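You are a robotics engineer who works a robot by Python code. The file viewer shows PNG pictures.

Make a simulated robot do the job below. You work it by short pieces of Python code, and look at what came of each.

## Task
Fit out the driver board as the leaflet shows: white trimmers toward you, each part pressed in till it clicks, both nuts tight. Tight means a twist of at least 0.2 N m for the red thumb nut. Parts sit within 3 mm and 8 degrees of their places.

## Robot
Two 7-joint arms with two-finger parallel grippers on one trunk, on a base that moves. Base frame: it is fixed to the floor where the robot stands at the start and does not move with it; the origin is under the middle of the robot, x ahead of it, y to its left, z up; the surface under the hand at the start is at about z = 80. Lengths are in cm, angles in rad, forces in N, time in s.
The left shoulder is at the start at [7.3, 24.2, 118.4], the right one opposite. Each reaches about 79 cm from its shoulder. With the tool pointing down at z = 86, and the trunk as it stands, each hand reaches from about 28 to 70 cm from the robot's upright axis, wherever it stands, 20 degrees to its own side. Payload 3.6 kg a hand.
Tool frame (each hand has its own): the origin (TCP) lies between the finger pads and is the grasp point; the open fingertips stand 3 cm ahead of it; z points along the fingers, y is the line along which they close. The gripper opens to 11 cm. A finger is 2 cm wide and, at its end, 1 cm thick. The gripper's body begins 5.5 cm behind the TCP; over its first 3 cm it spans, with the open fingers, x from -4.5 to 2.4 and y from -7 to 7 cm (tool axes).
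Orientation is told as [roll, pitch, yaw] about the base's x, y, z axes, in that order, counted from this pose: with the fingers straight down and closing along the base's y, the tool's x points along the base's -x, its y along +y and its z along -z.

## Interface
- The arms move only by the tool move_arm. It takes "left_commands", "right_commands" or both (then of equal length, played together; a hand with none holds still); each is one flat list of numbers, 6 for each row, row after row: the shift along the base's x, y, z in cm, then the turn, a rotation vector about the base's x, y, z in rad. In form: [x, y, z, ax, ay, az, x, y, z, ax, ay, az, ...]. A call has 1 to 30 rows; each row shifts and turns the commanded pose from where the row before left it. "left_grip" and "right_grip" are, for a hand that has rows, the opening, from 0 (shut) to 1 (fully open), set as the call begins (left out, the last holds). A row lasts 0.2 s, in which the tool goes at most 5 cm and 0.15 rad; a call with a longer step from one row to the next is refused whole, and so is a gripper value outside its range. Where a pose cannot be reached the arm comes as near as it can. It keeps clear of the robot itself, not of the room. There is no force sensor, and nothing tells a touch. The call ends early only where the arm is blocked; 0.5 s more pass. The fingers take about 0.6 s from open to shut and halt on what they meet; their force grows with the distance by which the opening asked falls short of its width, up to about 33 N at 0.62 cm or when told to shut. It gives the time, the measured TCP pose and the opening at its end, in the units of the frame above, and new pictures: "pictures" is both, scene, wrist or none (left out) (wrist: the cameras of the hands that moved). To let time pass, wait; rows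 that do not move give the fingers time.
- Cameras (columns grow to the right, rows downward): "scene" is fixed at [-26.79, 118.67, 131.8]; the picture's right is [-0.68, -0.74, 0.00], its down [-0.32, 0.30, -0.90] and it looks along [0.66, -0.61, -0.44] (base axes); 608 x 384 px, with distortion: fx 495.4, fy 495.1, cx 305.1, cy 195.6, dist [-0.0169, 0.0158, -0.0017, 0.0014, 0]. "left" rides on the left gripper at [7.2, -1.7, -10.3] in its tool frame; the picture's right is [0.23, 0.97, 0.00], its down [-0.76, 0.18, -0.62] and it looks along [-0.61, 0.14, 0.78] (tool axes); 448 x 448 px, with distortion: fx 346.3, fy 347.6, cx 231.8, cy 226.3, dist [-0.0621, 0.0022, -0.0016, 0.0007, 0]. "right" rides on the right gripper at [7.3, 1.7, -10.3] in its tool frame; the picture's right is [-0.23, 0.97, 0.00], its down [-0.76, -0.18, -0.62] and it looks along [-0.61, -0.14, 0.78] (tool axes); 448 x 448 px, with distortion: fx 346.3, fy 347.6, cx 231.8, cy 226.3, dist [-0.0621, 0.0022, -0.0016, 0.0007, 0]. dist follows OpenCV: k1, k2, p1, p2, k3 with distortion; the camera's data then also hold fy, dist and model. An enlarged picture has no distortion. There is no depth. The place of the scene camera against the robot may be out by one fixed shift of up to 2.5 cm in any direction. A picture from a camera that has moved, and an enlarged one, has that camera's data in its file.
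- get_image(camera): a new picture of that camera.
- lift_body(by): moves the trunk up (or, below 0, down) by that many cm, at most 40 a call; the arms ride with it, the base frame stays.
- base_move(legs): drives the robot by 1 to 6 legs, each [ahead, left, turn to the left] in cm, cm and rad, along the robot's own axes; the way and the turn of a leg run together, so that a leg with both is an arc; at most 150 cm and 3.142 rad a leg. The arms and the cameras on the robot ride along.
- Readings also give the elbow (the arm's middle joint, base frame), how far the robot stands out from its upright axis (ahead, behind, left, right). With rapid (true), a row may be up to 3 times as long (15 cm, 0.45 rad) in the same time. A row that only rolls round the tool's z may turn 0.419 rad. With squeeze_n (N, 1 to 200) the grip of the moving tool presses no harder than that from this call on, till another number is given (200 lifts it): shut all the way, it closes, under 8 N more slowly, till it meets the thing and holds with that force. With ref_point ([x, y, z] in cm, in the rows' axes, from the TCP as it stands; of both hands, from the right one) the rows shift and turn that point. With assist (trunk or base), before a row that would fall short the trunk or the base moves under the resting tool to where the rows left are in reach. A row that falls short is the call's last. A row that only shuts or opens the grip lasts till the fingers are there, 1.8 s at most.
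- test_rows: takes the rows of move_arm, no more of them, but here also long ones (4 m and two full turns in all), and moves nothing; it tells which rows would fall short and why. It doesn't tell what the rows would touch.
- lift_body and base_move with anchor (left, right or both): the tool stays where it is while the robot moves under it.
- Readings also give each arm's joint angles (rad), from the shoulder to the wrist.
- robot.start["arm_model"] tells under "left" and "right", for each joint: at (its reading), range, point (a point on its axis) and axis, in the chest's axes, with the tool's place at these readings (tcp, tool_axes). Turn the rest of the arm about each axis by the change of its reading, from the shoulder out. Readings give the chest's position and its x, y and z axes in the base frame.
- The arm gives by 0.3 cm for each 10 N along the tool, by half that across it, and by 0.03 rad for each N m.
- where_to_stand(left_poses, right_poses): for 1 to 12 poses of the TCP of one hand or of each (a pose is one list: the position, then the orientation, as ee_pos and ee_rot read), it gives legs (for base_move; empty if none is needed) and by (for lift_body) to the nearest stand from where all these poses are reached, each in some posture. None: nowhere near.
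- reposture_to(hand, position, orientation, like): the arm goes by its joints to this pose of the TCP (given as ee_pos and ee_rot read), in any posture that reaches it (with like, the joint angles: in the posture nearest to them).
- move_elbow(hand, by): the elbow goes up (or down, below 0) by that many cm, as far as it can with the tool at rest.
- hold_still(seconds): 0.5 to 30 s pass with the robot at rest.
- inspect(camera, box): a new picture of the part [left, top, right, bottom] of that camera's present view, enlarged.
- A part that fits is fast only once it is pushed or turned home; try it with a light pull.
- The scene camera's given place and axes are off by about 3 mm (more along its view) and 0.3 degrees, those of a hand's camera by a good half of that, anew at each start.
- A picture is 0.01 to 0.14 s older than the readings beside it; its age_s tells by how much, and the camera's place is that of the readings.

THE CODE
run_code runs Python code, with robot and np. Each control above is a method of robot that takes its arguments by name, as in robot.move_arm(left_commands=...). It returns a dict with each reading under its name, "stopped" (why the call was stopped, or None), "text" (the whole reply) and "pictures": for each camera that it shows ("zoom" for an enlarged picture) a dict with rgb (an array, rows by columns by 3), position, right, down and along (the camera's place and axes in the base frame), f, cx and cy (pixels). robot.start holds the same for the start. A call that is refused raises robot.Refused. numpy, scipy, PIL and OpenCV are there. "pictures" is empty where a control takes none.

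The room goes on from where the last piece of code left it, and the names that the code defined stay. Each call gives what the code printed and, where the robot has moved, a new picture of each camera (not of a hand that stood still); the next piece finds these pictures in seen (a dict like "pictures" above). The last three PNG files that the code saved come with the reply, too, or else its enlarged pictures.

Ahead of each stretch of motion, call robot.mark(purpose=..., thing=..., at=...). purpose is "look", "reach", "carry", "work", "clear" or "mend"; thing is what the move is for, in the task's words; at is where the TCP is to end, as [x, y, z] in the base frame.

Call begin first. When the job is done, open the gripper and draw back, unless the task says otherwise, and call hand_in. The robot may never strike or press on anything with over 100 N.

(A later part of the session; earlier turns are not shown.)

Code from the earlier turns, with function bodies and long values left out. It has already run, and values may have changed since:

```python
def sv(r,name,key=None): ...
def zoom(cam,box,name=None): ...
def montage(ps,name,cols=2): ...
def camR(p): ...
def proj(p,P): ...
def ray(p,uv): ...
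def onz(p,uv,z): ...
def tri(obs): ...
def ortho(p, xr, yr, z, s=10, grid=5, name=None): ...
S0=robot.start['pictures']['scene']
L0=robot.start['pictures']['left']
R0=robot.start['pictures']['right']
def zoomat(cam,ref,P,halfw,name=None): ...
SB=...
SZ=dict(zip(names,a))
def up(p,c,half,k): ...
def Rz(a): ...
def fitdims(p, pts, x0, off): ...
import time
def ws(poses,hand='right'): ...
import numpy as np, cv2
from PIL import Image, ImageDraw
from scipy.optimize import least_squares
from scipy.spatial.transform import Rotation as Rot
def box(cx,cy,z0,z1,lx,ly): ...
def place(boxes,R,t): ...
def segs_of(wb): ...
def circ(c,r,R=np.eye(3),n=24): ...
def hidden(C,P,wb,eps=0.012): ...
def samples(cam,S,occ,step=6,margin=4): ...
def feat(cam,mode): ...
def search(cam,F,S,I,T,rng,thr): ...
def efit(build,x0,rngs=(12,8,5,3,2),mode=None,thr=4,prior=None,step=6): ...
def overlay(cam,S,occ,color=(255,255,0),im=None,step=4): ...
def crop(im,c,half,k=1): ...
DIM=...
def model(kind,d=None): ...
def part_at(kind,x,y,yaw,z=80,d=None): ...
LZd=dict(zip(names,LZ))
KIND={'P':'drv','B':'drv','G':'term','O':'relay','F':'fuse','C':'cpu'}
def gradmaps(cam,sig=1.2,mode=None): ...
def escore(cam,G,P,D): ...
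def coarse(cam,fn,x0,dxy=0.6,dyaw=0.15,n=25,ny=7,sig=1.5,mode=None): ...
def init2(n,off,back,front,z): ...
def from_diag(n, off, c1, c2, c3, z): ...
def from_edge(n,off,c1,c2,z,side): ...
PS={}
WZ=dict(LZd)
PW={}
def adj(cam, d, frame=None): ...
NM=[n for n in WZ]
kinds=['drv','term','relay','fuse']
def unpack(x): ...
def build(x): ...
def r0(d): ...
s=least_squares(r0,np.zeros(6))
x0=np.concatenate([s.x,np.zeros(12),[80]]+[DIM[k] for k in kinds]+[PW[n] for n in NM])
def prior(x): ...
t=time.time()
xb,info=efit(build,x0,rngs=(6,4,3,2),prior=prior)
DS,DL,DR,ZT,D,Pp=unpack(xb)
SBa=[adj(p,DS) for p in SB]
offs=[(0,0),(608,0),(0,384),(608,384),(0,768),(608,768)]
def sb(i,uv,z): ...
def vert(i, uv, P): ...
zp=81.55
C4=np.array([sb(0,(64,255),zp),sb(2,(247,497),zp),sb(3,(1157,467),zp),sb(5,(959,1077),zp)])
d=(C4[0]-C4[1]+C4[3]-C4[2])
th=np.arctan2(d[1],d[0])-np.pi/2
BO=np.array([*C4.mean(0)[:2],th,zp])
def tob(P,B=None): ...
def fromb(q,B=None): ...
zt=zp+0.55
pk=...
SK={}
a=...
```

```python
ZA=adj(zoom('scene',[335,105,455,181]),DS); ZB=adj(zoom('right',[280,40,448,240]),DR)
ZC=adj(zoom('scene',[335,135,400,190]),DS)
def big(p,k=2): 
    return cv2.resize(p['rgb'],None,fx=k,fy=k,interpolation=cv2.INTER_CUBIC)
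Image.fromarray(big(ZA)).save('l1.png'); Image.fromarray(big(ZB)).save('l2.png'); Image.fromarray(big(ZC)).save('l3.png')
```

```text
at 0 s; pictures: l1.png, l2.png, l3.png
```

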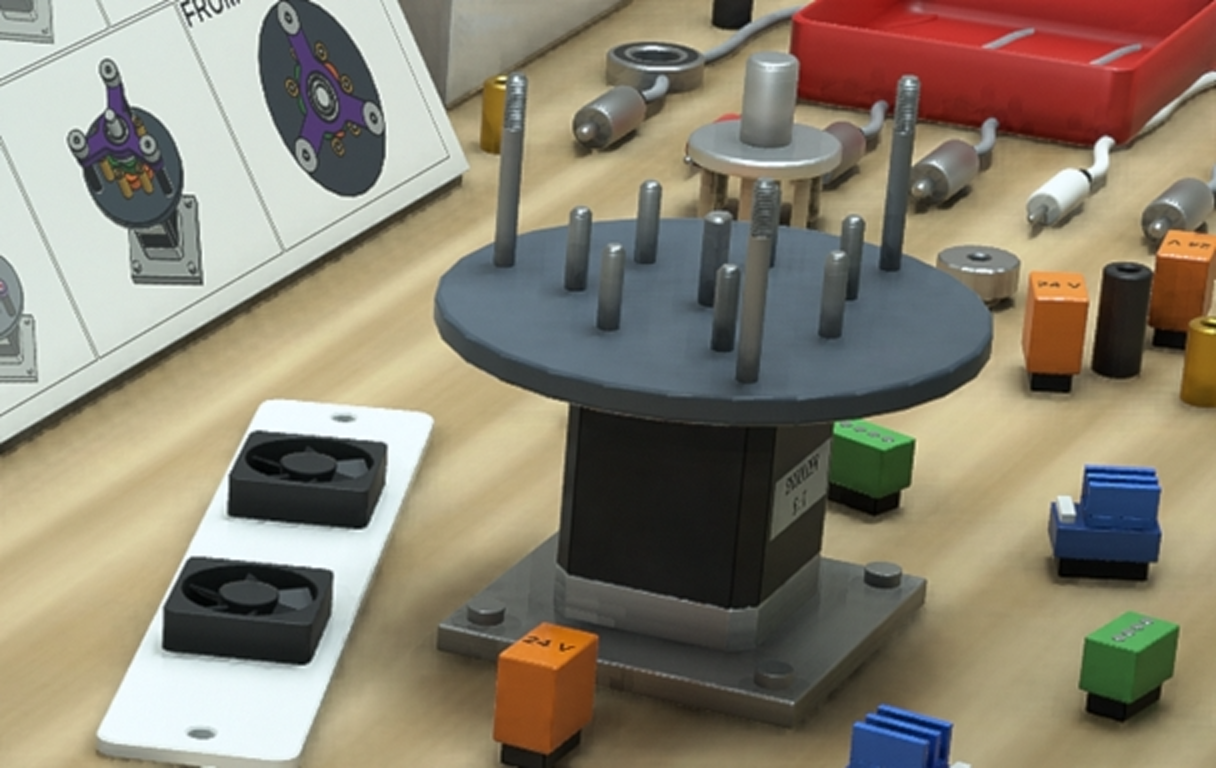

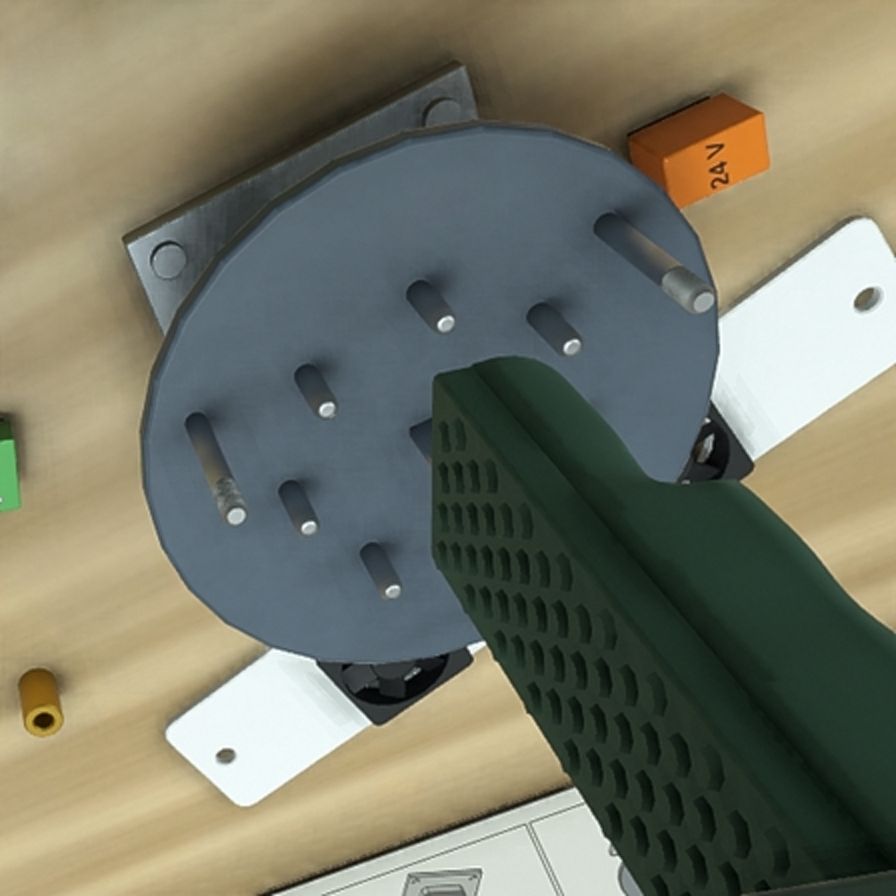

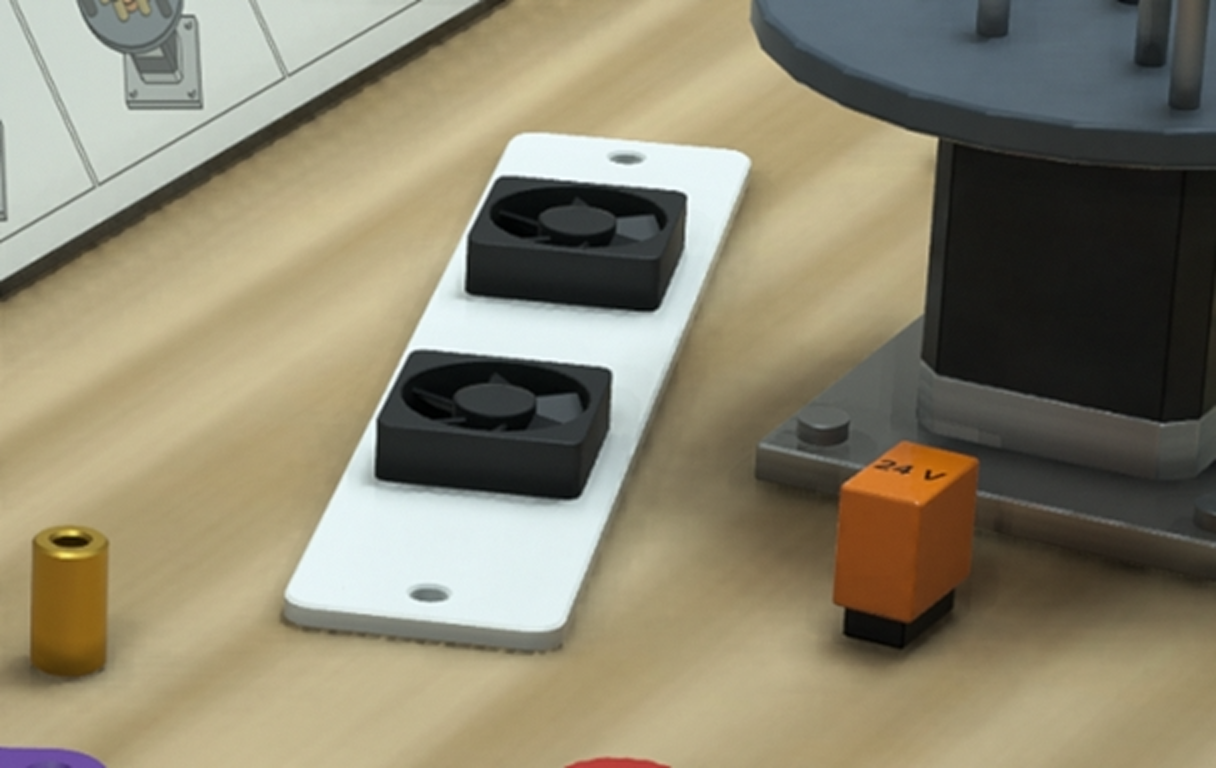

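```python
h=lambda u:(np.array(u)-0.5)/2
print('pin1 top',tri([(ZA,h((767,183))),(ZB,h((703,300)))]),'base',tri([(ZA,h((748,378))),(ZB,h((608,228)))]))
print('pin2 top',tri([(ZA,h((908,80))),(ZB,h((236,515)))]),'base',tri([(ZA,h((891,267))),(ZB,h((197,422)))]))
zd=tri([(ZA,h((748,378))),(ZB,h((608,228)))])[0][2]
print('pin3 base',onz(ZA,h((505,263)),zd),'centre',onz(ZA,h((712,302)),zd),'rim',onz(ZA,h((435,305)),zd),onz(ZA,h((993,320)),zd))
print('fix base',[onz(ZA,h(u),80) for u in ((438,648),(793,727),(927,600))])
print('holes',tri([(ZC,h((428,593))),(ZB,h((868,299)))]),tri([(ZC,h((626,158))),(ZB,h((225,756)))]))
for z in (80.3,):
    print([onz(ZC,h(u),z) for u in ((428,593),(626,158),(280,606),(564,636),(755,150),(515,130))])
print('fan base',[onz(ZC,h(u),80.3) for u in ((373,479),(580,500),(464,293),(657,312))])
print('fan top',[onz(ZC,h(u),81.4) for u in ((373,427),(581,447),(614,368),(410,348),(466,243),(658,261),(689,193),(496,174))])
Sa=adj(S0,DS); La=adj(L0,DL); Ra=adj(R0,DR)
print('leaflet bottom',onz(Sa,(84,307),80),onz(Sa,(245,209),80))
print('cyc leaflet bottom',onz(Sa,(316,162),80),onz(Sa,(381,122),80),'stand rear',onz(Sa,(261,148),80))
print('wall',onz(Sa,(226,162),80),onz(Sa,(0,272),80),onz(Sa,(275,142),80))
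print('edge',onz(Sa,(412,239),80),onz(Sa,(360,226),80),onz(Sa,(536,92),80),onz(Sa,(205,373),80))
ortho(Sa,(10,95),(-55,115),80,s=8,name='l1.png');
ZL=adj(zoom('scene',[150,70,290,160]),DS); Image.fromarray(big(ZL)).save('l2.png')
```

```text
pin1 top (array([41.933, 18.45 , 94.309]), [0.023124741727864682, 0.023124741727858986]) base (array([41.973, 18.449, 89.23 ]), [0.047826976833217356, 0.04782697683321596])
pin2 top (array([44.718,  8.578, 94.299]), [0.01026273174263235, 0.010262731742623245]) base (array([44.644,  8.586, 89.204]), [0.014332308045310644, 0.014332308045320458])
pin3 base [51.766 15.94  89.23 ] centre [46.071 14.453 89.23 ] rim [50.828 19.942 89.23 ] [40.27  10.272 89.23 ]
fix base [array([49.658, 20.321, 80.   ]), array([40.087, 17.636, 80.   ]), array([42.777,  7.937, 80.   ])]
holes (array([49.513, 29.863, 80.455]), [0.006957342490952758, 0.0069573424909449505]) (array([62.232,  9.646, 80.408]), [0.003047123642960086, 0.003047123642991011])
[array([49.757, 29.594, 80.3  ]), array([62.424,  9.418, 80.3  ]), array([51.206, 32.031, 80.3  ]), array([46.771, 29.206, 80.3  ]), array([60.865,  7.007, 80.3  ]), array([65.203,  9.862, 80.3  ])]
fan base [array([54.114, 26.374, 80.3  ]), array([50.744, 24.234, 80.3  ]), array([59.47 , 17.852, 80.3  ]), array([56.105, 15.76 , 80.3  ])]
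fan top [array([54.106, 26.445, 81.4  ]), array([50.757, 24.276, 81.4  ]), array([52.957, 20.796, 81.4  ]), array([56.36 , 22.942, 81.4  ]), array([59.459, 17.876, 81.4  ]), array([56.144, 15.779, 81.4  ]), array([58.257, 12.34 , 81.4  ]), array([61.724, 14.437, 81.4  ])]
leaflet bottom [ 44.828 100.977  80.   ] [55.17  60.519 80.   ]
cyc leaflet bottom [64.7   29.089 80.   ] [ 75.903 -12.545  80.   ] stand rear [83.896 33.511 80.   ]
wall [81.764 47.538 80.   ] [ 65.356 108.622  80.   ] [85.116 27.096 80.   ]
edge [21.412 43.402 80.   ] [32.182 47.149 80.   ] [ 58.259 -92.09   80.   ] [19.028 93.963 80.   ]
at 0 s; pictures: l1.png, l2.png
```

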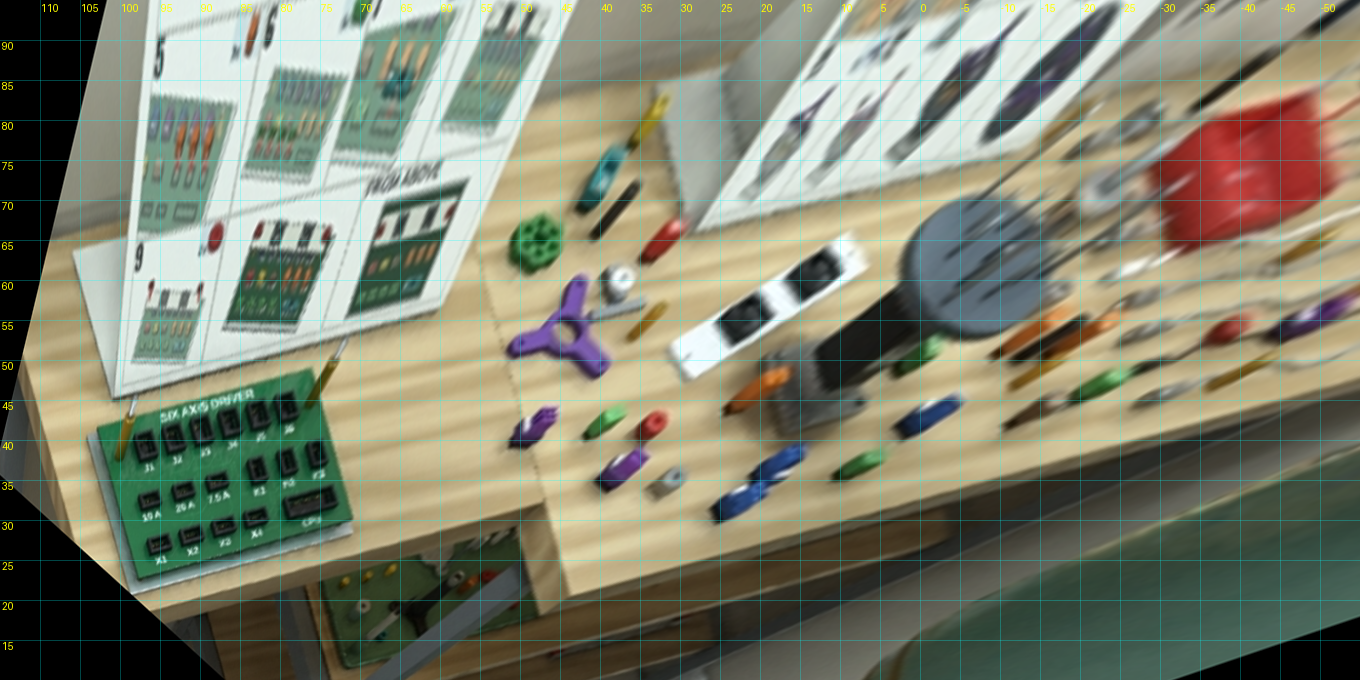

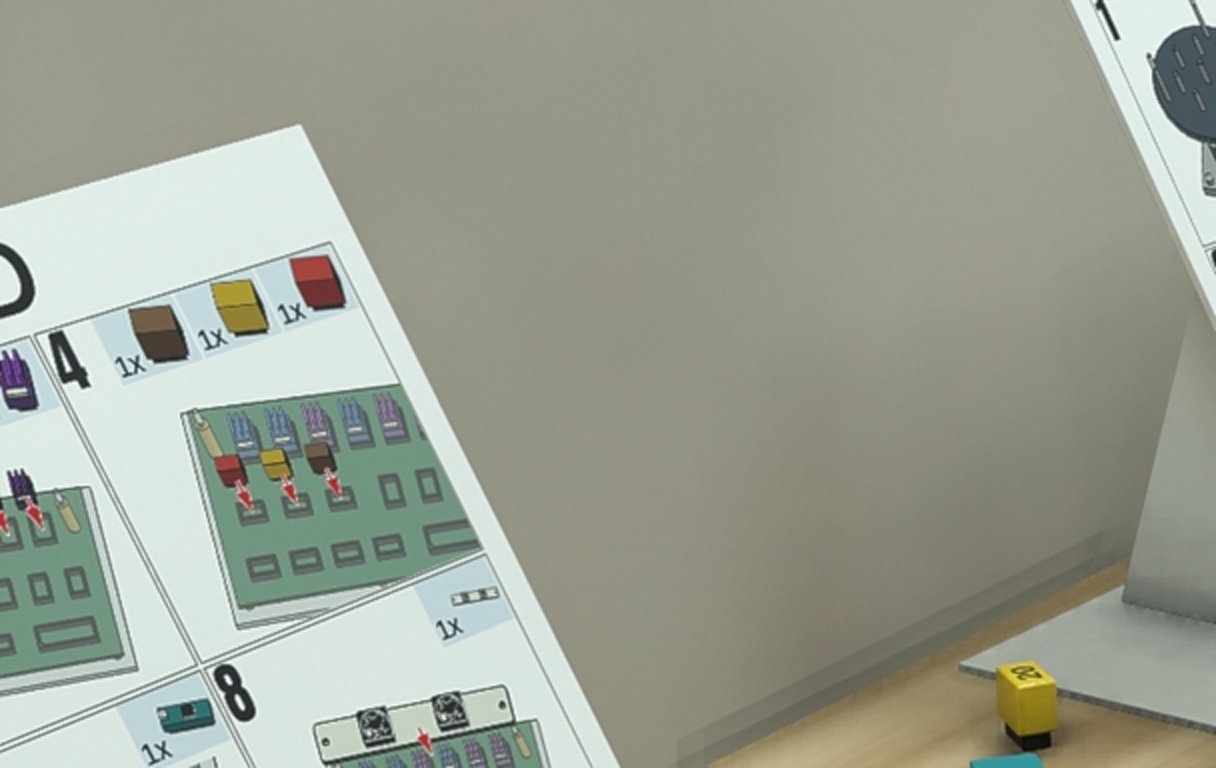

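```python
cur=np.array(robot.start['right_ee_pos'])
for x in range(60,82,2):
    t=robot.test_rows(right_commands=[x-cur[0],-24-cur[1],84-cur[2],0,0,0])['text']; print(x,t[t.find('short by'):][:130])
print(robot.test_rows(right_commands=[5,0,-20,0,0,0.5]))
# leaflet lean
def lean(cam,top_uv,base,th):
    d=ray(cam,top_uv); C=cam['position']; n=np.array([-np.sin(th),np.cos(th),0]); t=np.dot(base-C,n)/np.dot(d,n); P=C+t*d
    return P,np.degrees(np.arctan2(np.linalg.norm((P-base)[:2]),P[2]-80))
print(lean(Sa,(185,84),onz(Sa,(245,209),80),0.25),lean(Sa,(269,59),onz(Sa,(316,162),80),0.263))
```

```text
60 h
62 h
64 h
66 short by 0.5 cm and 0.0 rad; the last pose is in reach with the trunk moved by -10.0 cm; with assist the robot looks for a place f
68 short by 3.1 cm and 0.0 rad; the last pose is in reach with the trunk moved by -15.0 cm; with assist the robot looks for a place f
70 short by 5.6 cm and 0.0 rad; the last pose is in reach with the trunk moved by -20.0 cm; with assist the robot looks for a place f
72 short by 8.0 cm and 0.0 rad; the last pose is in reach with the trunk moved by -25.0 cm; with assist the robot looks for a place f
74 short by 10.5 cm and 0.0 rad; the last pose is in reach with the trunk moved by -30.0 cm; with assist the robot looks for a place 
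76 short by 13.0 cm and 0.0 rad; the last pose is in reach with the trunk moved by -25.0 cm; with assist the robot looks for a place 
78 short by 15.2 cm and 0.0 rad; the last pose is in reach with the trunk moved by -30.0 cm; with assist the robot looks for a place 
80 short by 17.6 cm and 0.0 rad; no clear posture reaches the last pose from here; it does with the base 10.0 cm ahead and 0.0 to the
{'stopped': None, 'text': 'every row is in reach', 'every row is in reach': '', 'pictures': {}}
(array([ 69.779,  64.249, 106.624]), np.float64(29.523961049655842)) (array([ 79.291,  33.018, 106.689]), np.float64(29.516863279202024))
at 0 s; pictures: scene
```

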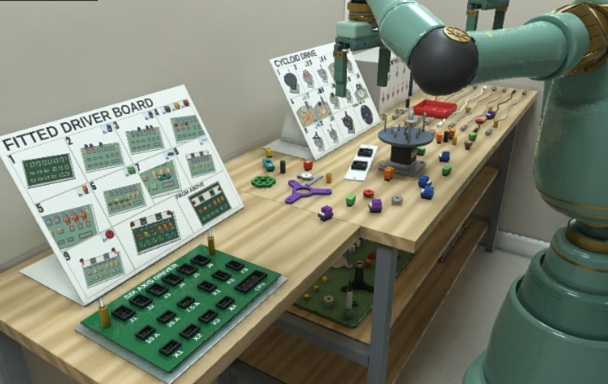

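```python
def toolR(rot): # base<-tool
    return Rot.from_euler('xyz',rot).as_matrix()@np.diag([-1,1,-1.])
st=robot.start; Rt=toolR(st['right_ee_rot']); pt=np.array(st['right_ee_pos'])
print(Rt.T@(R0['position']-pt), camR(R0)@Rt)
FZ=[zoom('right',b) for b in ([0,160,150,310],[298,100,448,250])]
ims=[]
for p in FZ:
    fb=place([box(0,s*(5.5+.5),-5.5,3,2,1) for s in (-1,1)],Rt,pt)
    ims.append(cv2.resize(overlay(p,segs_of(fb),fb,im=np.clip(p['rgb']*1.6,0,255).astype(np.uint8)),None,fx=1.6,fy=1.6))
montage(ims,'l1.png')
ZF=adj(zoom('scene',[322,40,386,102]),DS); Image.fromarray(big(ZF)).save('l2.png')
```

```text
[  7.319   1.608 -10.289] [[-0.228  0.974  0.001]
 [-0.76  -0.177 -0.625]
 [-0.609 -0.143  0.78 ]]
at 0 s; pictures: l1.png, l2.png
```

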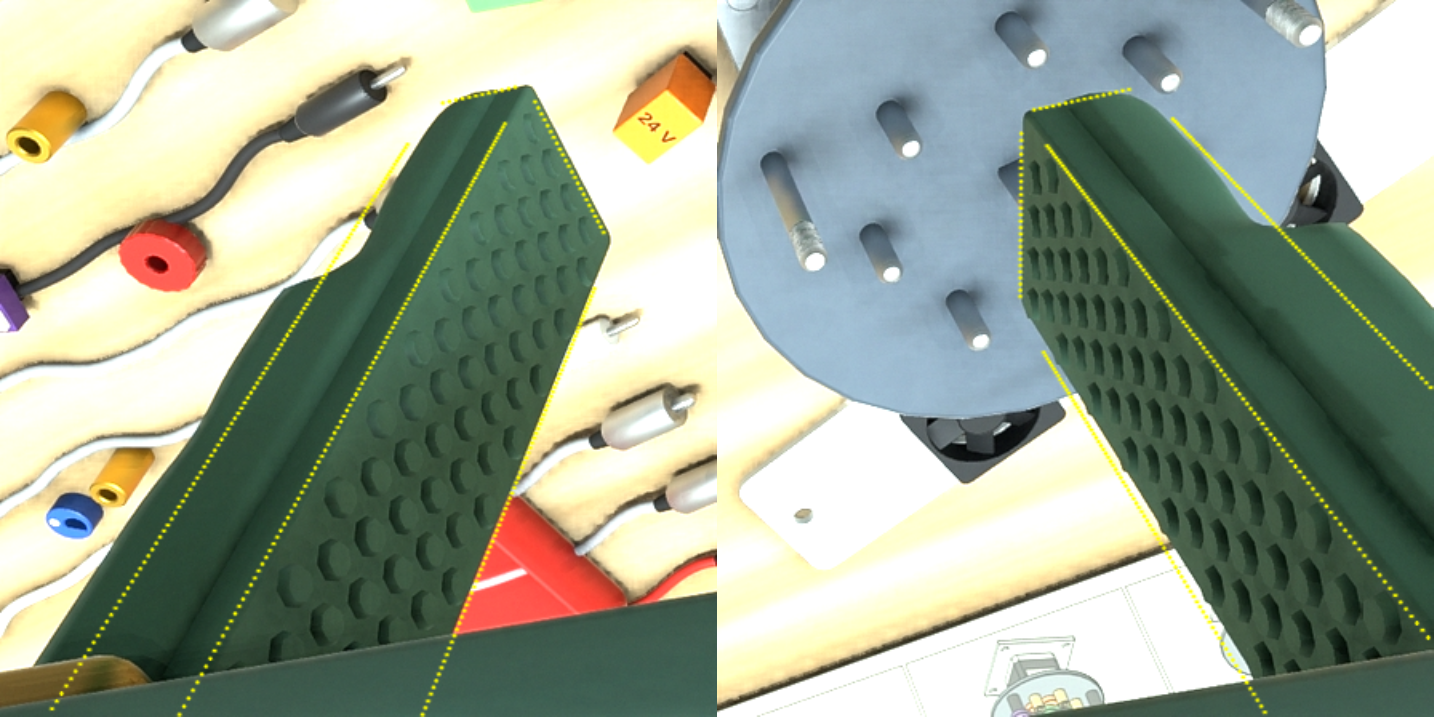

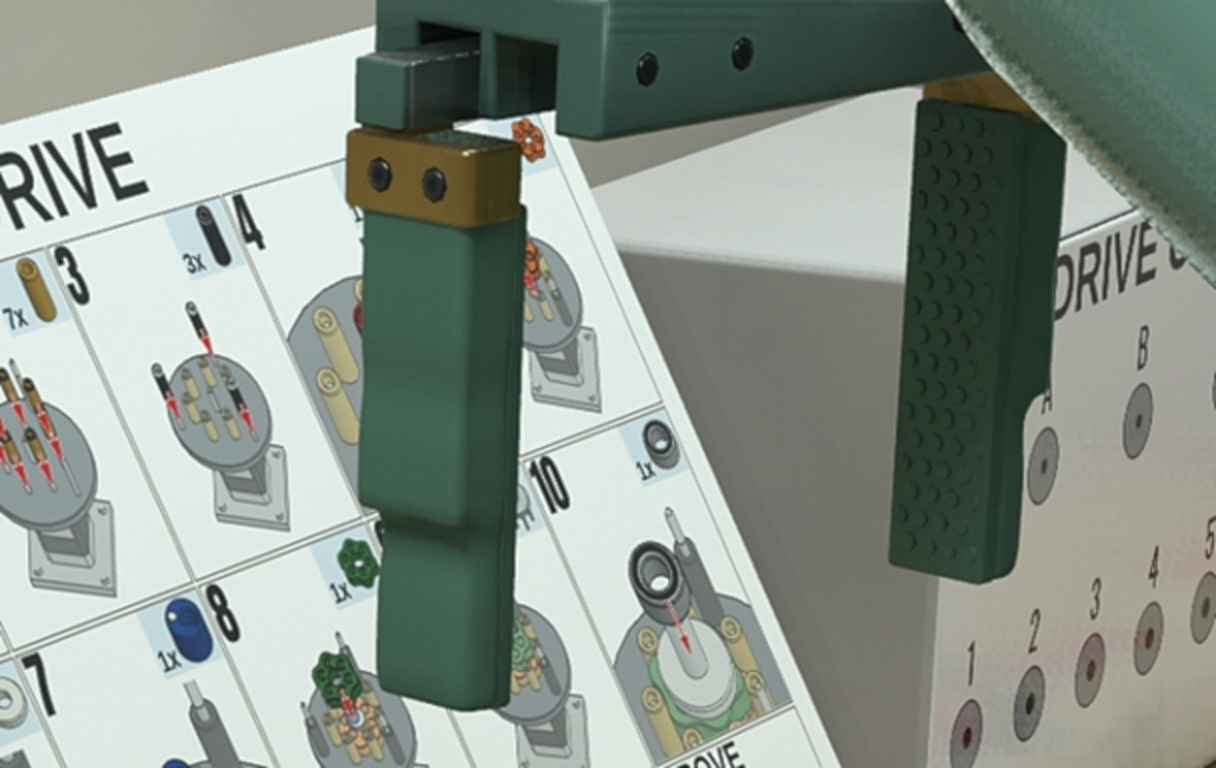

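```python
lib3=r'''
AM=robot.start['arm_model']['right']
def fk(q):
    R=np.eye(3); t=np.zeros(3); pts=[]
    for i in range(7):
        a=np.array(AM['axis'][i]); p=np.array(AM['point'][i]); pts.append(R@p+t)
        Ri=Rot.from_rotvec(a/np.linalg.norm(a)*(q[i]-AM['at'][i])).as_matrix()
        t=t+R@(p-Ri@p); R=R@Ri
    return R@np.array(AM['tcp'])+t, R@np.array(AM['tool_axes']).T, np.array(pts)
def HR(yaw,tilt=0.):
    # tool rotation: heading yaw, body leaning toward the camera side by tilt
    return Rz(yaw)@Rot.from_rotvec([0,-tilt,0]).as_matrix()@np.diag([-1,1,-1.])
def yaw_of(R): return np.arctan2(-R[0,1],R[1,1])
def wrap(a): return (a+np.pi)%(2*np.pi)-np.pi
def gboxes(o):
    b=[]
    for s in (-1,1):
        b+=[box(0,s*(o/2+.5),0.3,3,2,1),box(0,s*(o/2+.78),-5.5,0.3,2.2,1.56)]
    b+=[box(-1.05,0,-8.5,-5.5,6.9,14),box(-0.25,0,-20,-8.5,9.5,13),box(7.6,1.7,-14,-8.2,5,5)]
    return b
def cyl_pts(x,y,r,z0,z1):
    a=np.linspace(0,2*np.pi,max(12,int(r*20)),endpoint=False); zs=np.linspace(z0,z1,max(2,int((z1-z0)/0.4)))
    P=[[x+r*np.cos(t),y+r*np.sin(t),z] for t in a for z in zs]
    for rr in np.arange(0,r,0.5): P+=[[x+rr*np.cos(t),y+rr*np.sin(t),z1] for t in a]
    return np.array(P)
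def box_pts(wb):
    S=segs_of(wb); t=np.linspace(0,1,12)[:,None,None]; return (S[:,0]*(1-t)+S[:,1]*t).reshape(-1,3)
def clearance(p,R,o,obs,up=(0,1,2,3,5,7)):
    out={}
    for n,P in obs.items():
        m=(99,None)
        for dz in up:
            Q=(P-p-[0,0,dz])@R
            for i,(c,h) in enumerate(gboxes(o)):
                e=np.abs(Q-c)-h; d=(np.linalg.norm(np.maximum(e,0),axis=1)+np.minimum(e.max(1),0)).min()
                if d<m[0]: m=(round(float(d),2),i)
        out[n]=m
    return sorted(out.items(),key=lambda a:a[1][0])[:3]
'''
open('lib3.py','w').write(lib3); exec(lib3)
# part poses in the base frame from the calibrated scene camera
SZa={n:adj(SZ[n],DS) for n in SZ}
PP={}
for n in PS:
    k=KIND[n[0]]; c=onz(SZa[n],proj(SZ[n],[*PS[n][:2],81.3]),81.3)
    x1,_=coarse(SZa[n],lambda x:part_at(k,*x),[c[0],c[1],PS[n][2]],dxy=0.25,n=11,dyaw=0.08,ny=5)
    x,info=efit(lambda x:[(SZa[n],)+part_at(k,*x)],x1,rngs=(3,2)); PP[n]=x; print(n,x,info)
for n,p in zip(NM,Pp): PP[n]=p.copy()
PP['FY'][2]-=np.pi
OB={}
OB['disc']=cyl_pts(46.1,14.4,7.25,88.5,89.25)
OB['pins']=np.vstack([cyl_pts(x,y,.35,89.2,94.4) for x,y in ((41.95,18.45),(44.7,8.6),(51.8,15.9))]+[cyl_pts(46.1,14.4,3.7,89.2,91.8)])
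OB['fixbase']=box_pts(place([box(0,0,0,1.2,10,10)],Rz(0.272),np.array([46.2,14.15,80])))
def leaf_pts(a,b):
    a=np.array(a);b=np.array(b); d=(b-a)/np.linalg.norm(b-a); n=np.array([-d[1],d[0],0])
    return np.array([a+(b-a)*s+(n*0.5+[0,0,.866])*t for s in np.linspace(0,1,60) for t in np.linspace(0,31,45)])
OB['leaf1']=leaf_pts([44.8,101,80],[55.2,60.5,80]); OB['leaf2']=leaf_pts([64.7,29.1,80],[75.9,-12.5,80])
OB['wall']=np.array([Rz(.266)@[91.2,b,z] for b in np.arange(-20,60,1.) for z in np.arange(80,130,1.)])
for n in PP: OB[n]=box_pts(part_at(KIND[n[0]],*PP[n])[1])
def obs_except(*ns): return {k:v for k,v in OB.items() if k not in ns}
def grasp_pose(pp,dpsi,tip,tilt=0,dx=0):
    R=HR(pp[2]+dpsi,tilt); tipP=np.array([pp[0],pp[1],80+tip])+dx*(HR(pp[2]+dpsi)[:,0])
    return tipP-3*R[:,2],R
for n in ('B3','B2','B1'):
  for dpsi,o in ((0,3.6),(np.pi,3.6),(np.pi/2,4.4),(-np.pi/2,4.4)):
    for tilt in (0,0.1):
        p,R=grasp_pose(PP[n],dpsi,0.9,tilt); print(n,round(wrap(PP[n][2]+dpsi),2),tilt,clearance(p,R,o,obs_except(n)))
```

```text
B1 [30.535 25.375  0.399] [(172, 168, 0.29)]
B2 [34.535 20.733 -2.956] [(159, 146, 0.27)]
B3 [40.867  2.547  0.665] [(147, 143, 0.26)]
P3 [ 52.455 -43.583   1.413] [(103, 97, 0.37)]
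FY [76.675 36.218  2.792] [(50, 50, 0.26)]
FB [ 41.617 -10.883   2.059] [(50, 45, 0.36)]
O2 [50.582 -9.427  2.221] [(53, 53, 0.18)]
O3 [ 50.096 -15.668  -1.137] [(52, 49, 0.14)]
G2 [35.095 10.255  1.685] [(59, 59, 0.21)]
G3 [48.419  3.236  3.059] [(58, 46, 0.22)]
G4 [ 44.724 -18.796   1.556] [(49, 47, 0.26)]
CPU [70.353 41.441  2.682] [(120, 119, 0.42)]
P1 [39.416 50.328  1.516] [(183, 174, 0.32)]
P2 [34.414 39.615  0.856] [(186, 181, 0.34)]
G1 [40.307 41.374  1.937] [(62, 62, 0.31)]
O1 [43.431 23.731  1.823] [(72, 72, 0.2)]
FR [62.071 34.551  1.691] [(62, 56, 0.31)]
B3 0.67 0 [('disc', (0.15, 4)), ('pins', (1.44, 5)), ('fixbase', (3.88, 2))]
B3 0.67 0.1 [('disc', (0.83, 4)), ('pins', (2.61, 5)), ('fixbase', (3.89, 2))]
B3 -2.47 0 [('pins', (1.29, 6)), ('disc', (1.85, 4)), ('fixbase', (3.88, 0))]
B3 -2.47 0.1 [('pins', (0.56, 5)), ('disc', (0.99, 4)), ('fixbase', (3.83, 0))]
B3 2.24 0 [('pins', (-0.56, 4)), ('disc', (0.15, 4)), ('fixbase', (2.75, 0))]
B3 2.24 0.1 [('pins', (-0.56, 4)), ('disc', (0.23, 4)), ('fixbase', (2.75, 0))]
B3 -0.9 0 [('pins', (-0.27, 4)), ('disc', (0.15, 4)), ('fixbase', (2.75, 2))]
B3 -0.9 0.1 [('pins', (-0.56, 4)), ('disc', (-0.12, 4)), ('fixbase', (2.71, 2))]
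B2 -2.96 0 [('pins', (-0.93, 6)), ('disc', (0.68, 4)), ('B1', (1.89, 0))]
B2 -2.96 0.1 [('pins', (-0.81, 6)), ('disc', (-0.12, 4)), ('B1', (1.89, 0))]
B2 0.19 0 [('disc', (0.15, 4)), ('pins', (1.52, 5)), ('B1', (1.89, 2))]
B2 0.19 0.1 [('disc', (0.5, 4)), ('B1', (1.74, 3)), ('pins', (2.7, 5))]
B2 -1.39 0 [('pins', (-0.48, 4)), ('disc', (0.15, 4)), ('B1', (3.18, 0))]
B2 -1.39 0.1 [('pins', (-0.25, 4)), ('disc', (0.38, 4)), ('B1', (3.01, 1))]
B2 1.76 0 [('pins', (0.02, 5)), ('disc', (0.15, 4)), ('B1', (3.18, 2))]
B2 1.76 0.1 [('pins', (-0.22, 4)), ('disc', (-0.12, 4)), ('B1', (3.2, 2))]
B1 0.4 0 [('B2', (1.76, 0)), ('disc', (3.48, 4)), ('pins', (4.71, 4))]
B1 0.4 0.1 [('B2', (1.76, 0)), ('disc', (3.99, 4)), ('pins', (5.33, 4))]
B1 -2.74 0 [('B2', (1.76, 2)), ('disc', (4.71, 4)), ('pins', (5.1, 5))]
B1 -2.74 0.1 [('B2', (1.72, 3)), ('disc', (4.17, 4)), ('pins', (4.39, 5))]
B1 1.97 0 [('B2', (3.79, 0)), ('disc', (4.77, 6)), ('pins', (6.11, 5))]
B1 1.97 0.1 [('B2', (3.71, 1)), ('disc', (3.74, 6)), ('pins', (4.75, 5))]
B1 -1.17 0 [('B2', (3.79, 2)), ('disc', (4.82, 4)), ('pins', (5.62, 5))]
B1 -1.17 0.1 [('B2', (3.81, 2)), ('disc', (5.68, 4)), ('pins', (6.77, 5))]
at 0 s; pictures: none, as the robot has not moved
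```

```python
lib4=r'''
LOG=[]
def upd(r):
    global ST
    if 'right_ee_pos' in r: ST=r
    LOG.append({k:v for k,v in r.items() if k not in('pictures','text')})
    return r
def cur():
    return np.array(ST['right_ee_pos'],float),toolR(ST['right_ee_rot'])
def show(r=None):
    r=ST if r is None else r
    print('t',r['t'],'pos',r['right_ee_pos'],'rot',r['right_ee_rot'],'open',r['right_opening'],'q',r['right_joint angles'],'elbow',r['right_elbow'],'stop',r['stopped'])
def pose5(near=None):
    p,R=cur(); y=yaw_of(R)
    if near is not None: y=near+wrap(y-near)
    z=Rz(-y)@R[:,2]; return np.array([*p,y,np.arctan2(z[0],-z[2])])
def curve(W,blend=4.0,n=40):
    W=[np.array(w,float) for w in W]; pts=[W[0]]
    for i in range(1,len(W)-1):
        a,b,c=W[i-1],W[i],W[i+1]; bl=blend[i-1] if np.ndim(blend) else blend
        la=np.linalg.norm((b-a)[:3])+1e-6; lc=np.linalg.norm((c-b)[:3])+1e-6
        s=b+(a-b)*min(bl/la,0.5 if i>1 else 0.8); e=b+(c-b)*min(bl/lc,0.5 if i<len(W)-2 else 0.8)
        pts+=[pts[-1]+(s-pts[-1])*t for t in np.linspace(0,1,n)[1:]]
        pts+=[(1-t)**2*s+2*t*(1-t)*b+t*t*e for t in np.linspace(0,1,n)[1:]]
    l=pts[-1]; pts+=[l+(W[-1]-l)*t for t in np.linspace(0,1,n)[1:]]
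    return np.array(pts)
def timed(C,v=4.6,w=0.14,ramp=2.0,nmin=1):
    d=np.diff(C,axis=0); s=np.concatenate([[0],np.cumsum(np.maximum(np.linalg.norm(d[:,:3],axis=1)/v,np.hypot(d[:,3],d[:,4])/w))+1e-9*np.arange(1,len(C))])
    L=s[-1]; N=max(nmin,int(np.ceil(L+min(ramp,L*0.8))))
    k=np.arange(N)+.5; r=min(ramp+.5,N/2); vel=np.minimum(1,np.minimum(k,N-k)/max(r,1e-6)*1.0+0.15)
    while L/vel.sum()>1.04:
        N+=1; k=np.arange(N)+.5; vel=np.minimum(1,np.minimum(k,N-k)/max(r,1e-6)+0.15)
    u=np.cumsum(vel)/vel.sum()*L
    return np.stack([np.interp(u,s,C[:,i]) for i in range(5)],1)
def rows_of(Ps,p0,R0):
    rows=[]
    for P in Ps:
        R=HR(P[3],P[4]); rows.append(np.concatenate([P[:3]-p0,Rot.from_matrix(R@R0.T).as_rotvec()])); p0,R0=P[:3],R
    return np.array(rows)
def plan(W,blend=4.0,v=4.6,w=0.14,ramp=2.0,nmin=1,yaw0=None):
    a=pose5(W[0][3] if yaw0 is None else yaw0); Ps=timed(curve([a]+list(W),blend),v,w,ramp,nmin)
    return Ps,rows_of(Ps,*cur())
def flat(rows): return [round(float(x),5) for x in np.ravel(rows)]
def test(rows):
    t=robot.test_rows(right_commands=flat(rows))['text']; return t
def run(rows,grip=None,**kw):
    if grip is not None: kw['right_grip']=float(np.clip(grip/11,0,1))
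    r=upd(robot.move_arm(right_commands=flat(rows),**kw)); show(r); return r
def pathclear(Ps,o,obs):
    best=(99,)
    for i,P in enumerate(Ps):
        c=clearance(P[:3],HR(P[3],P[4]),o,obs,up=(0,))[0]
        if c[1][0]<best[0]: best=(c[1][0],c[0],c[1][1],i)
    return best
def g5(pp,dpsi,tip,tilt=0,dx=0,dz=0):
    p,R=grasp_pose(pp,dpsi,tip,tilt,dx); return np.array([p[0],p[1],p[2]+dz,pp[2]+dpsi,tilt])
'''
open('lib4.py','w').write(lib4); exec(lib4)
ST=robot.start
G=g5(PP['B3'],0,0.95,0.1); print(G, HR(0,0.1))
robot.mark(purpose='reach',thing='blue driver',at=list(G[:3]))
r=upd(robot.lift_body(by=-10)); print(r['text'])
```

```text
[40.678  2.281 83.935  0.673  0.1  ] [[-0.995  0.     0.1  ]
 [ 0.     1.     0.   ]
 [-0.1    0.    -0.995]]
t: 1.8
left_ee_pos: [35.66, 44.27, 101.08]
left_ee_rot: [0.004, -0.002, 0.0]
left_opening: 11.0
left_joint angles: [0.717, 1.998, -0.309, 2.14, 2.571, -1.841, 0.977]
left_elbow: [8.13, 52.79, 120.16]
right_ee_pos: [34.74, 2.07, 105.18]
right_ee_rot: [-0.003, -0.003, -0.001]
right_opening: 10.99
right_joint angles: [2.604, 0.162, -1.742, 1.939, 2.759, -1.564, 2.068]
right_elbow: [33.67, -26.45, 129.95]
trunk travel left (down, up): [-20.0, 56.3]
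robot x, y, heading: [0.19, -0.21, -0.0]
stands out: [41.5, 27.0, 60.3, 32.6]
chest position: [9.06, 0.0, 108.68]
chest axes: [[0.968, -0.0001, -0.251], [0.0001, 1.0, 0.0], [0.251, 0.0, 0.968]]
at 2 s; pictures: scene, right, left
```

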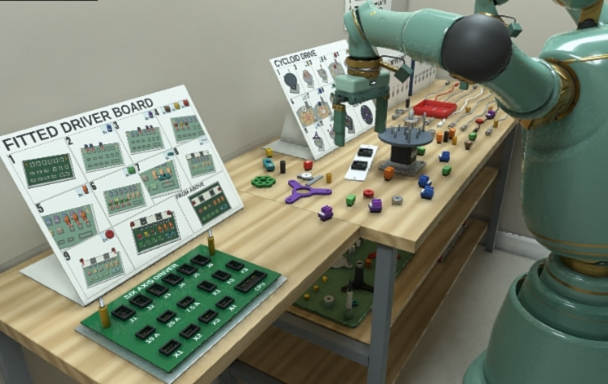

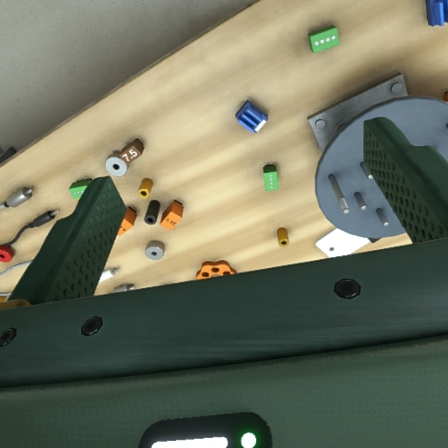

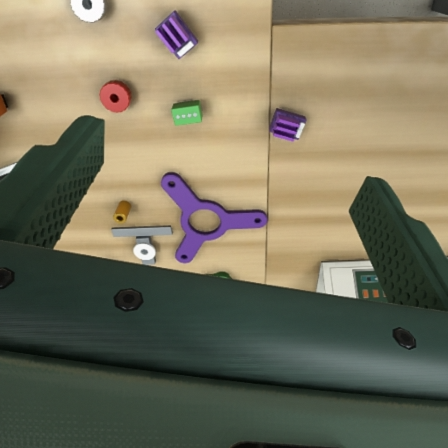

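```python
R1=seen['right']; L1=seen['left']
def camtool(p,r=None,hand='right'):
    r=ST if r is None else r
    Rt=toolR(r[hand+'_ee_rot']); return Rt.T@(p['position']-np.array(r[hand+'_ee_pos'])), camR(p)@Rt
print(camtool(R1))
ZH=adj(zoom('scene',[320,25,440,145]),DS)
pl=np.array(ST['left_ee_pos']); Rl=toolR(ST['left_ee_rot'])
gb=place(gboxes(11),Rl,pl)
Image.fromarray(cv2.resize(overlay(ZH,segs_of(gb),gb),None,fx=2,fy=2)).save('l1.png')
CAL=[]  # (name, zoom picture, state)
for n in ['B3','G2','G3','O2','FB']:
    CAL.append((n,zoomat('right',R1,[*PP[n][:2],81.3],36),ST))
ims=[]
for n,cam,_ in CAL:
    k=KIND[n[0]]
    x1,sc=coarse(cam,lambda x:part_at(k,*x),PP[n],dxy=0.5,n=21,dyaw=0.04,ny=3)
    x,info=efit(lambda x:[(cam,)+part_at(k,*x)],x1,rngs=(5,3,2)); 
    c0=WZ[n]; xx,_=efit(lambda x:[(c0,)+part_at(k,*x)],PW[n],rngs=(5,3,2))
    print(n,x,xx,x-xx,info)
    ims.append(overlay(cam,*part_at(k,*x)))
montage(ims,'l2.png',3)
```

```text
(array([  7.161,   1.552, -10.376]), array([[-0.227,  0.974, -0.001],
       [-0.762, -0.178, -0.622],
       [-0.606, -0.141,  0.783]]))
B3 [40.921  2.552  0.67 ] [40.94   2.411  0.671] [-0.018  0.141 -0.   ] [(333, 326, 0.7)]
G2 [35.188 10.229  1.669] [35.191 10.101  1.672] [-0.003  0.128 -0.003] [(122, 111, 0.62)]
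G3 [48.341  3.254  3.073] [48.418  3.12   3.073] [-0.077  0.135 -0.001] [(104, 98, 0.38)]
O2 [50.539 -9.302  2.251] [50.614 -9.485  2.248] [-0.075  0.183  0.003] [(117, 97, 0.36)]
FB [ 41.552 -10.809   1.953] [ 41.574 -11.001   1.946] [-0.022  0.191  0.007] [(107, 103, 0.5)]
at 2 s; pictures: l1.png, l2.png
```

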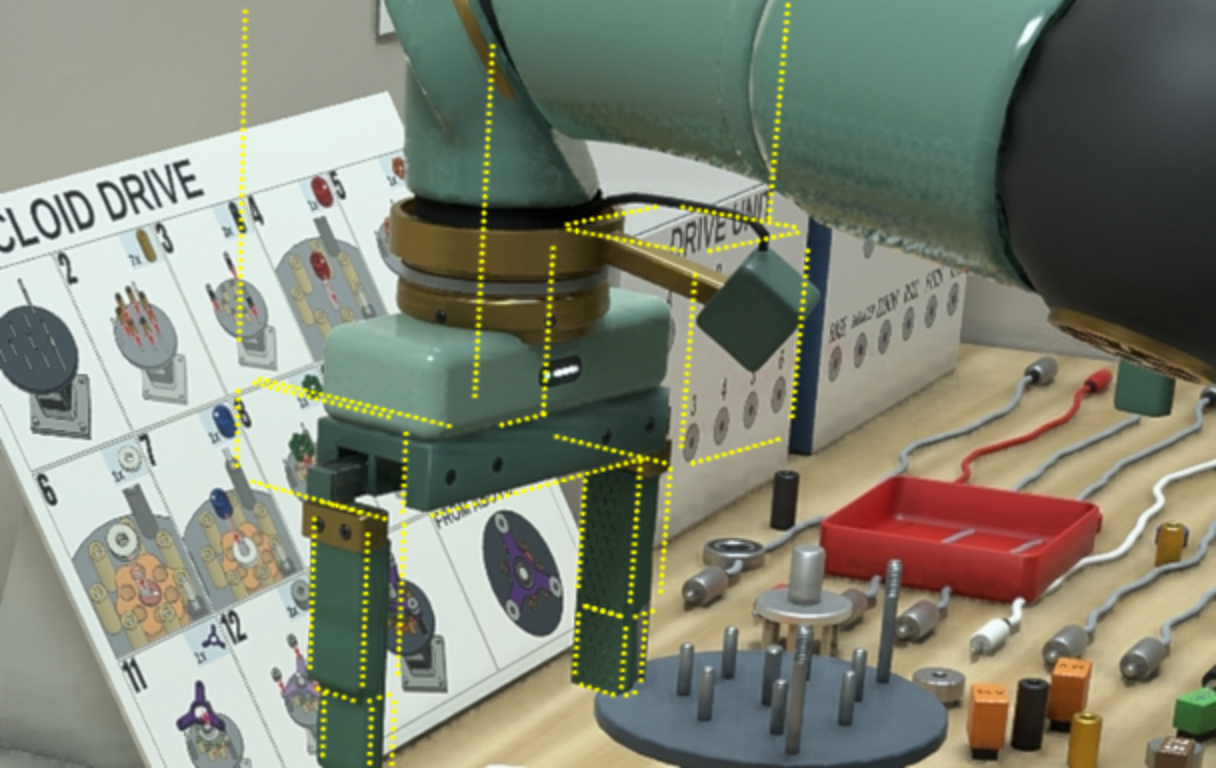

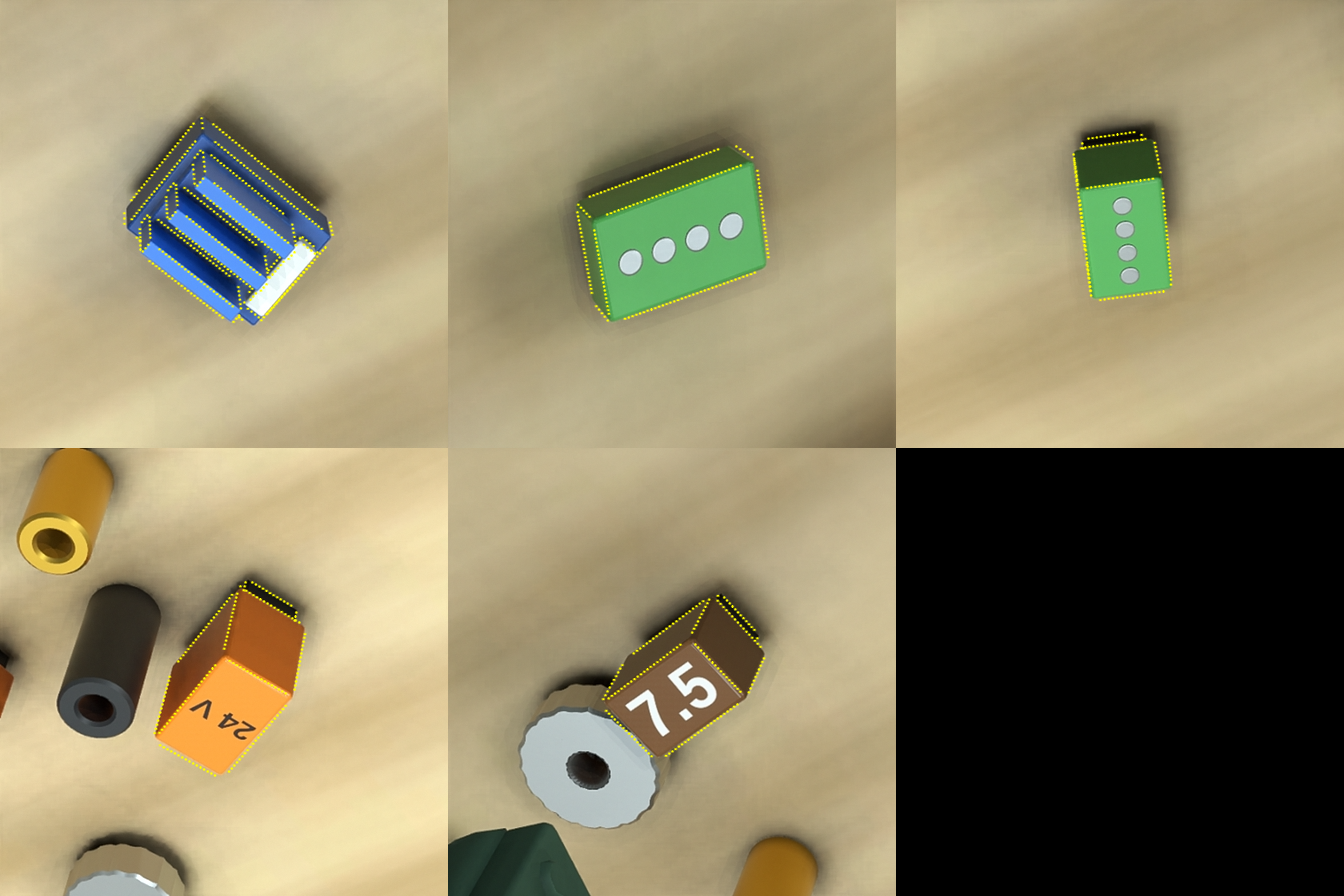

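```python
def gboxes(o):
    b=[]
    for s in (-1,1):
        b+=[box(0,s*(o/2+.5),0.3,3,2,1),box(0,s*(o/2+.78),-5.5,0.3,2.2,1.56)]
    b+=[box(-1.05,0,-8.5,-5.5,6.9,14),box(-0.5,0,-20,-8.5,8,11.5),box(7.9,1.9,-13.3,-9.4,3.8,3.8)]
    return b
PP['B3']=np.array([40.92,2.5,0.671])
G=g5(PP['B3'],0,0.95,0.1); H=G+[0,0,4.0,0,0]
Ps,rows=plan([G+[-0.5,-0.5,9,0,0],H],v=3.5,w=0.12)
print(len(rows),test(rows),pathclear(Ps,3.8,OB))
r=run(rows,grip=3.8); CMD=H.copy(); print(H,pose5(),camtool(r['pictures']['right']) if r['pictures'] else '')
```

```text
9 every row is in reach (2.37, 'B3', 0, 8)
t 4.6 pos [40.65, 2.05, 88.03] rot [0.005, -0.096, 0.675] open 3.77 q [2.075, 0.175, -1.845, 1.986, 2.037, -1.442, 1.525] elbow [41.71, -27.0, 114.84] stop None
[40.685  2.314 87.935  0.671  0.1  ] [40.65   2.05  88.03   0.675  0.096]
at 5 s; pictures: scene, right
```

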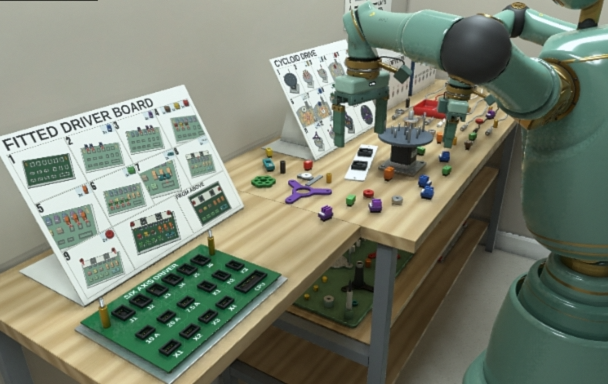

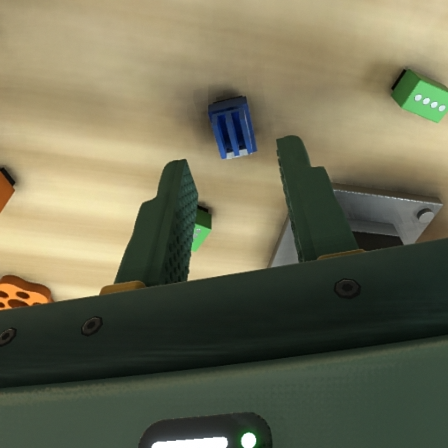

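```python
R2=seen['right']; print(camtool(R2))
CTs=[camtool(R0,robot.start),camtool(R1,LOG[0]),camtool(R2)]
CT=np.array([7.27,1.68,-10.3]); CR=np.mean([c[1] for c in CTs],0); u,s_,vt=np.linalg.svd(CR); CR=u@vt; print(CR, np.mean([c[0] for c in CTs],0))
def incam(p,pos=np.zeros(3),R=np.eye(3)):
    # the hand camera's picture with its pose set from a tool pose
    q=dict(p); q['position']=pos+R@CT; q['right'],q['down'],q['along']=CR@R.T; return q
zb=zoomat('right',R2,[*PP['B3'][:2],81.3],45); CAL.append(('B3',zb,ST))
zf=zoom('right',[140,100,340,300]); FZ2=zf
x1,sc=coarse(zb,lambda x:part_at('drv',*x),PP['B3'],dxy=0.5,n=21,dyaw=0.04,ny=3)
x,info=efit(lambda x:[(zb,)+part_at('drv',*x)],[*x1,80],rngs=(8,5,3,2)); print('given cam',x,info)
c=incam(zb,CMD[:3],HR(*CMD[3:]))
x2,info=efit(lambda x:[(c,)+part_at('drv',*x)],x+[*(c['position']-zb['position'])[:2],0,0],rngs=(12,8,5,3,2)); print('cmd cam',x2,info)
o=ST['right_opening']; fb=place([box(0,s*(o/2+.5),-5.5,3,2,1) for s in (-1,1)],np.eye(3),np.zeros(3))
im2=overlay(incam(zf),segs_of(fb),fb,im=np.clip(zf['rgb']*1.5,0,255).astype(np.uint8))
montage([cv2.resize(overlay(c,*part_at('drv',*x2)),None,fx=1.6,fy=1.6),cv2.resize(im2,None,fx=1.6,fy=1.6)],'l1.png')
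```

```text
(array([  7.191,   1.71 , -10.218]), array([[-0.228,  0.974, -0.001],
       [-0.761, -0.178, -0.624],
       [-0.608, -0.142,  0.782]]))
[[-0.228  0.974 -0.   ]
 [-0.761 -0.178 -0.624]
 [-0.607 -0.142  0.782]] [  7.223   1.623 -10.295]
given cam [41.074  2.588  0.678 79.752] [(553, 546, 0.36)]
cmd cam [41.112  2.761  0.673 79.718] [(550, 542, 0.38)]
at 5 s; pictures: l1.png
```

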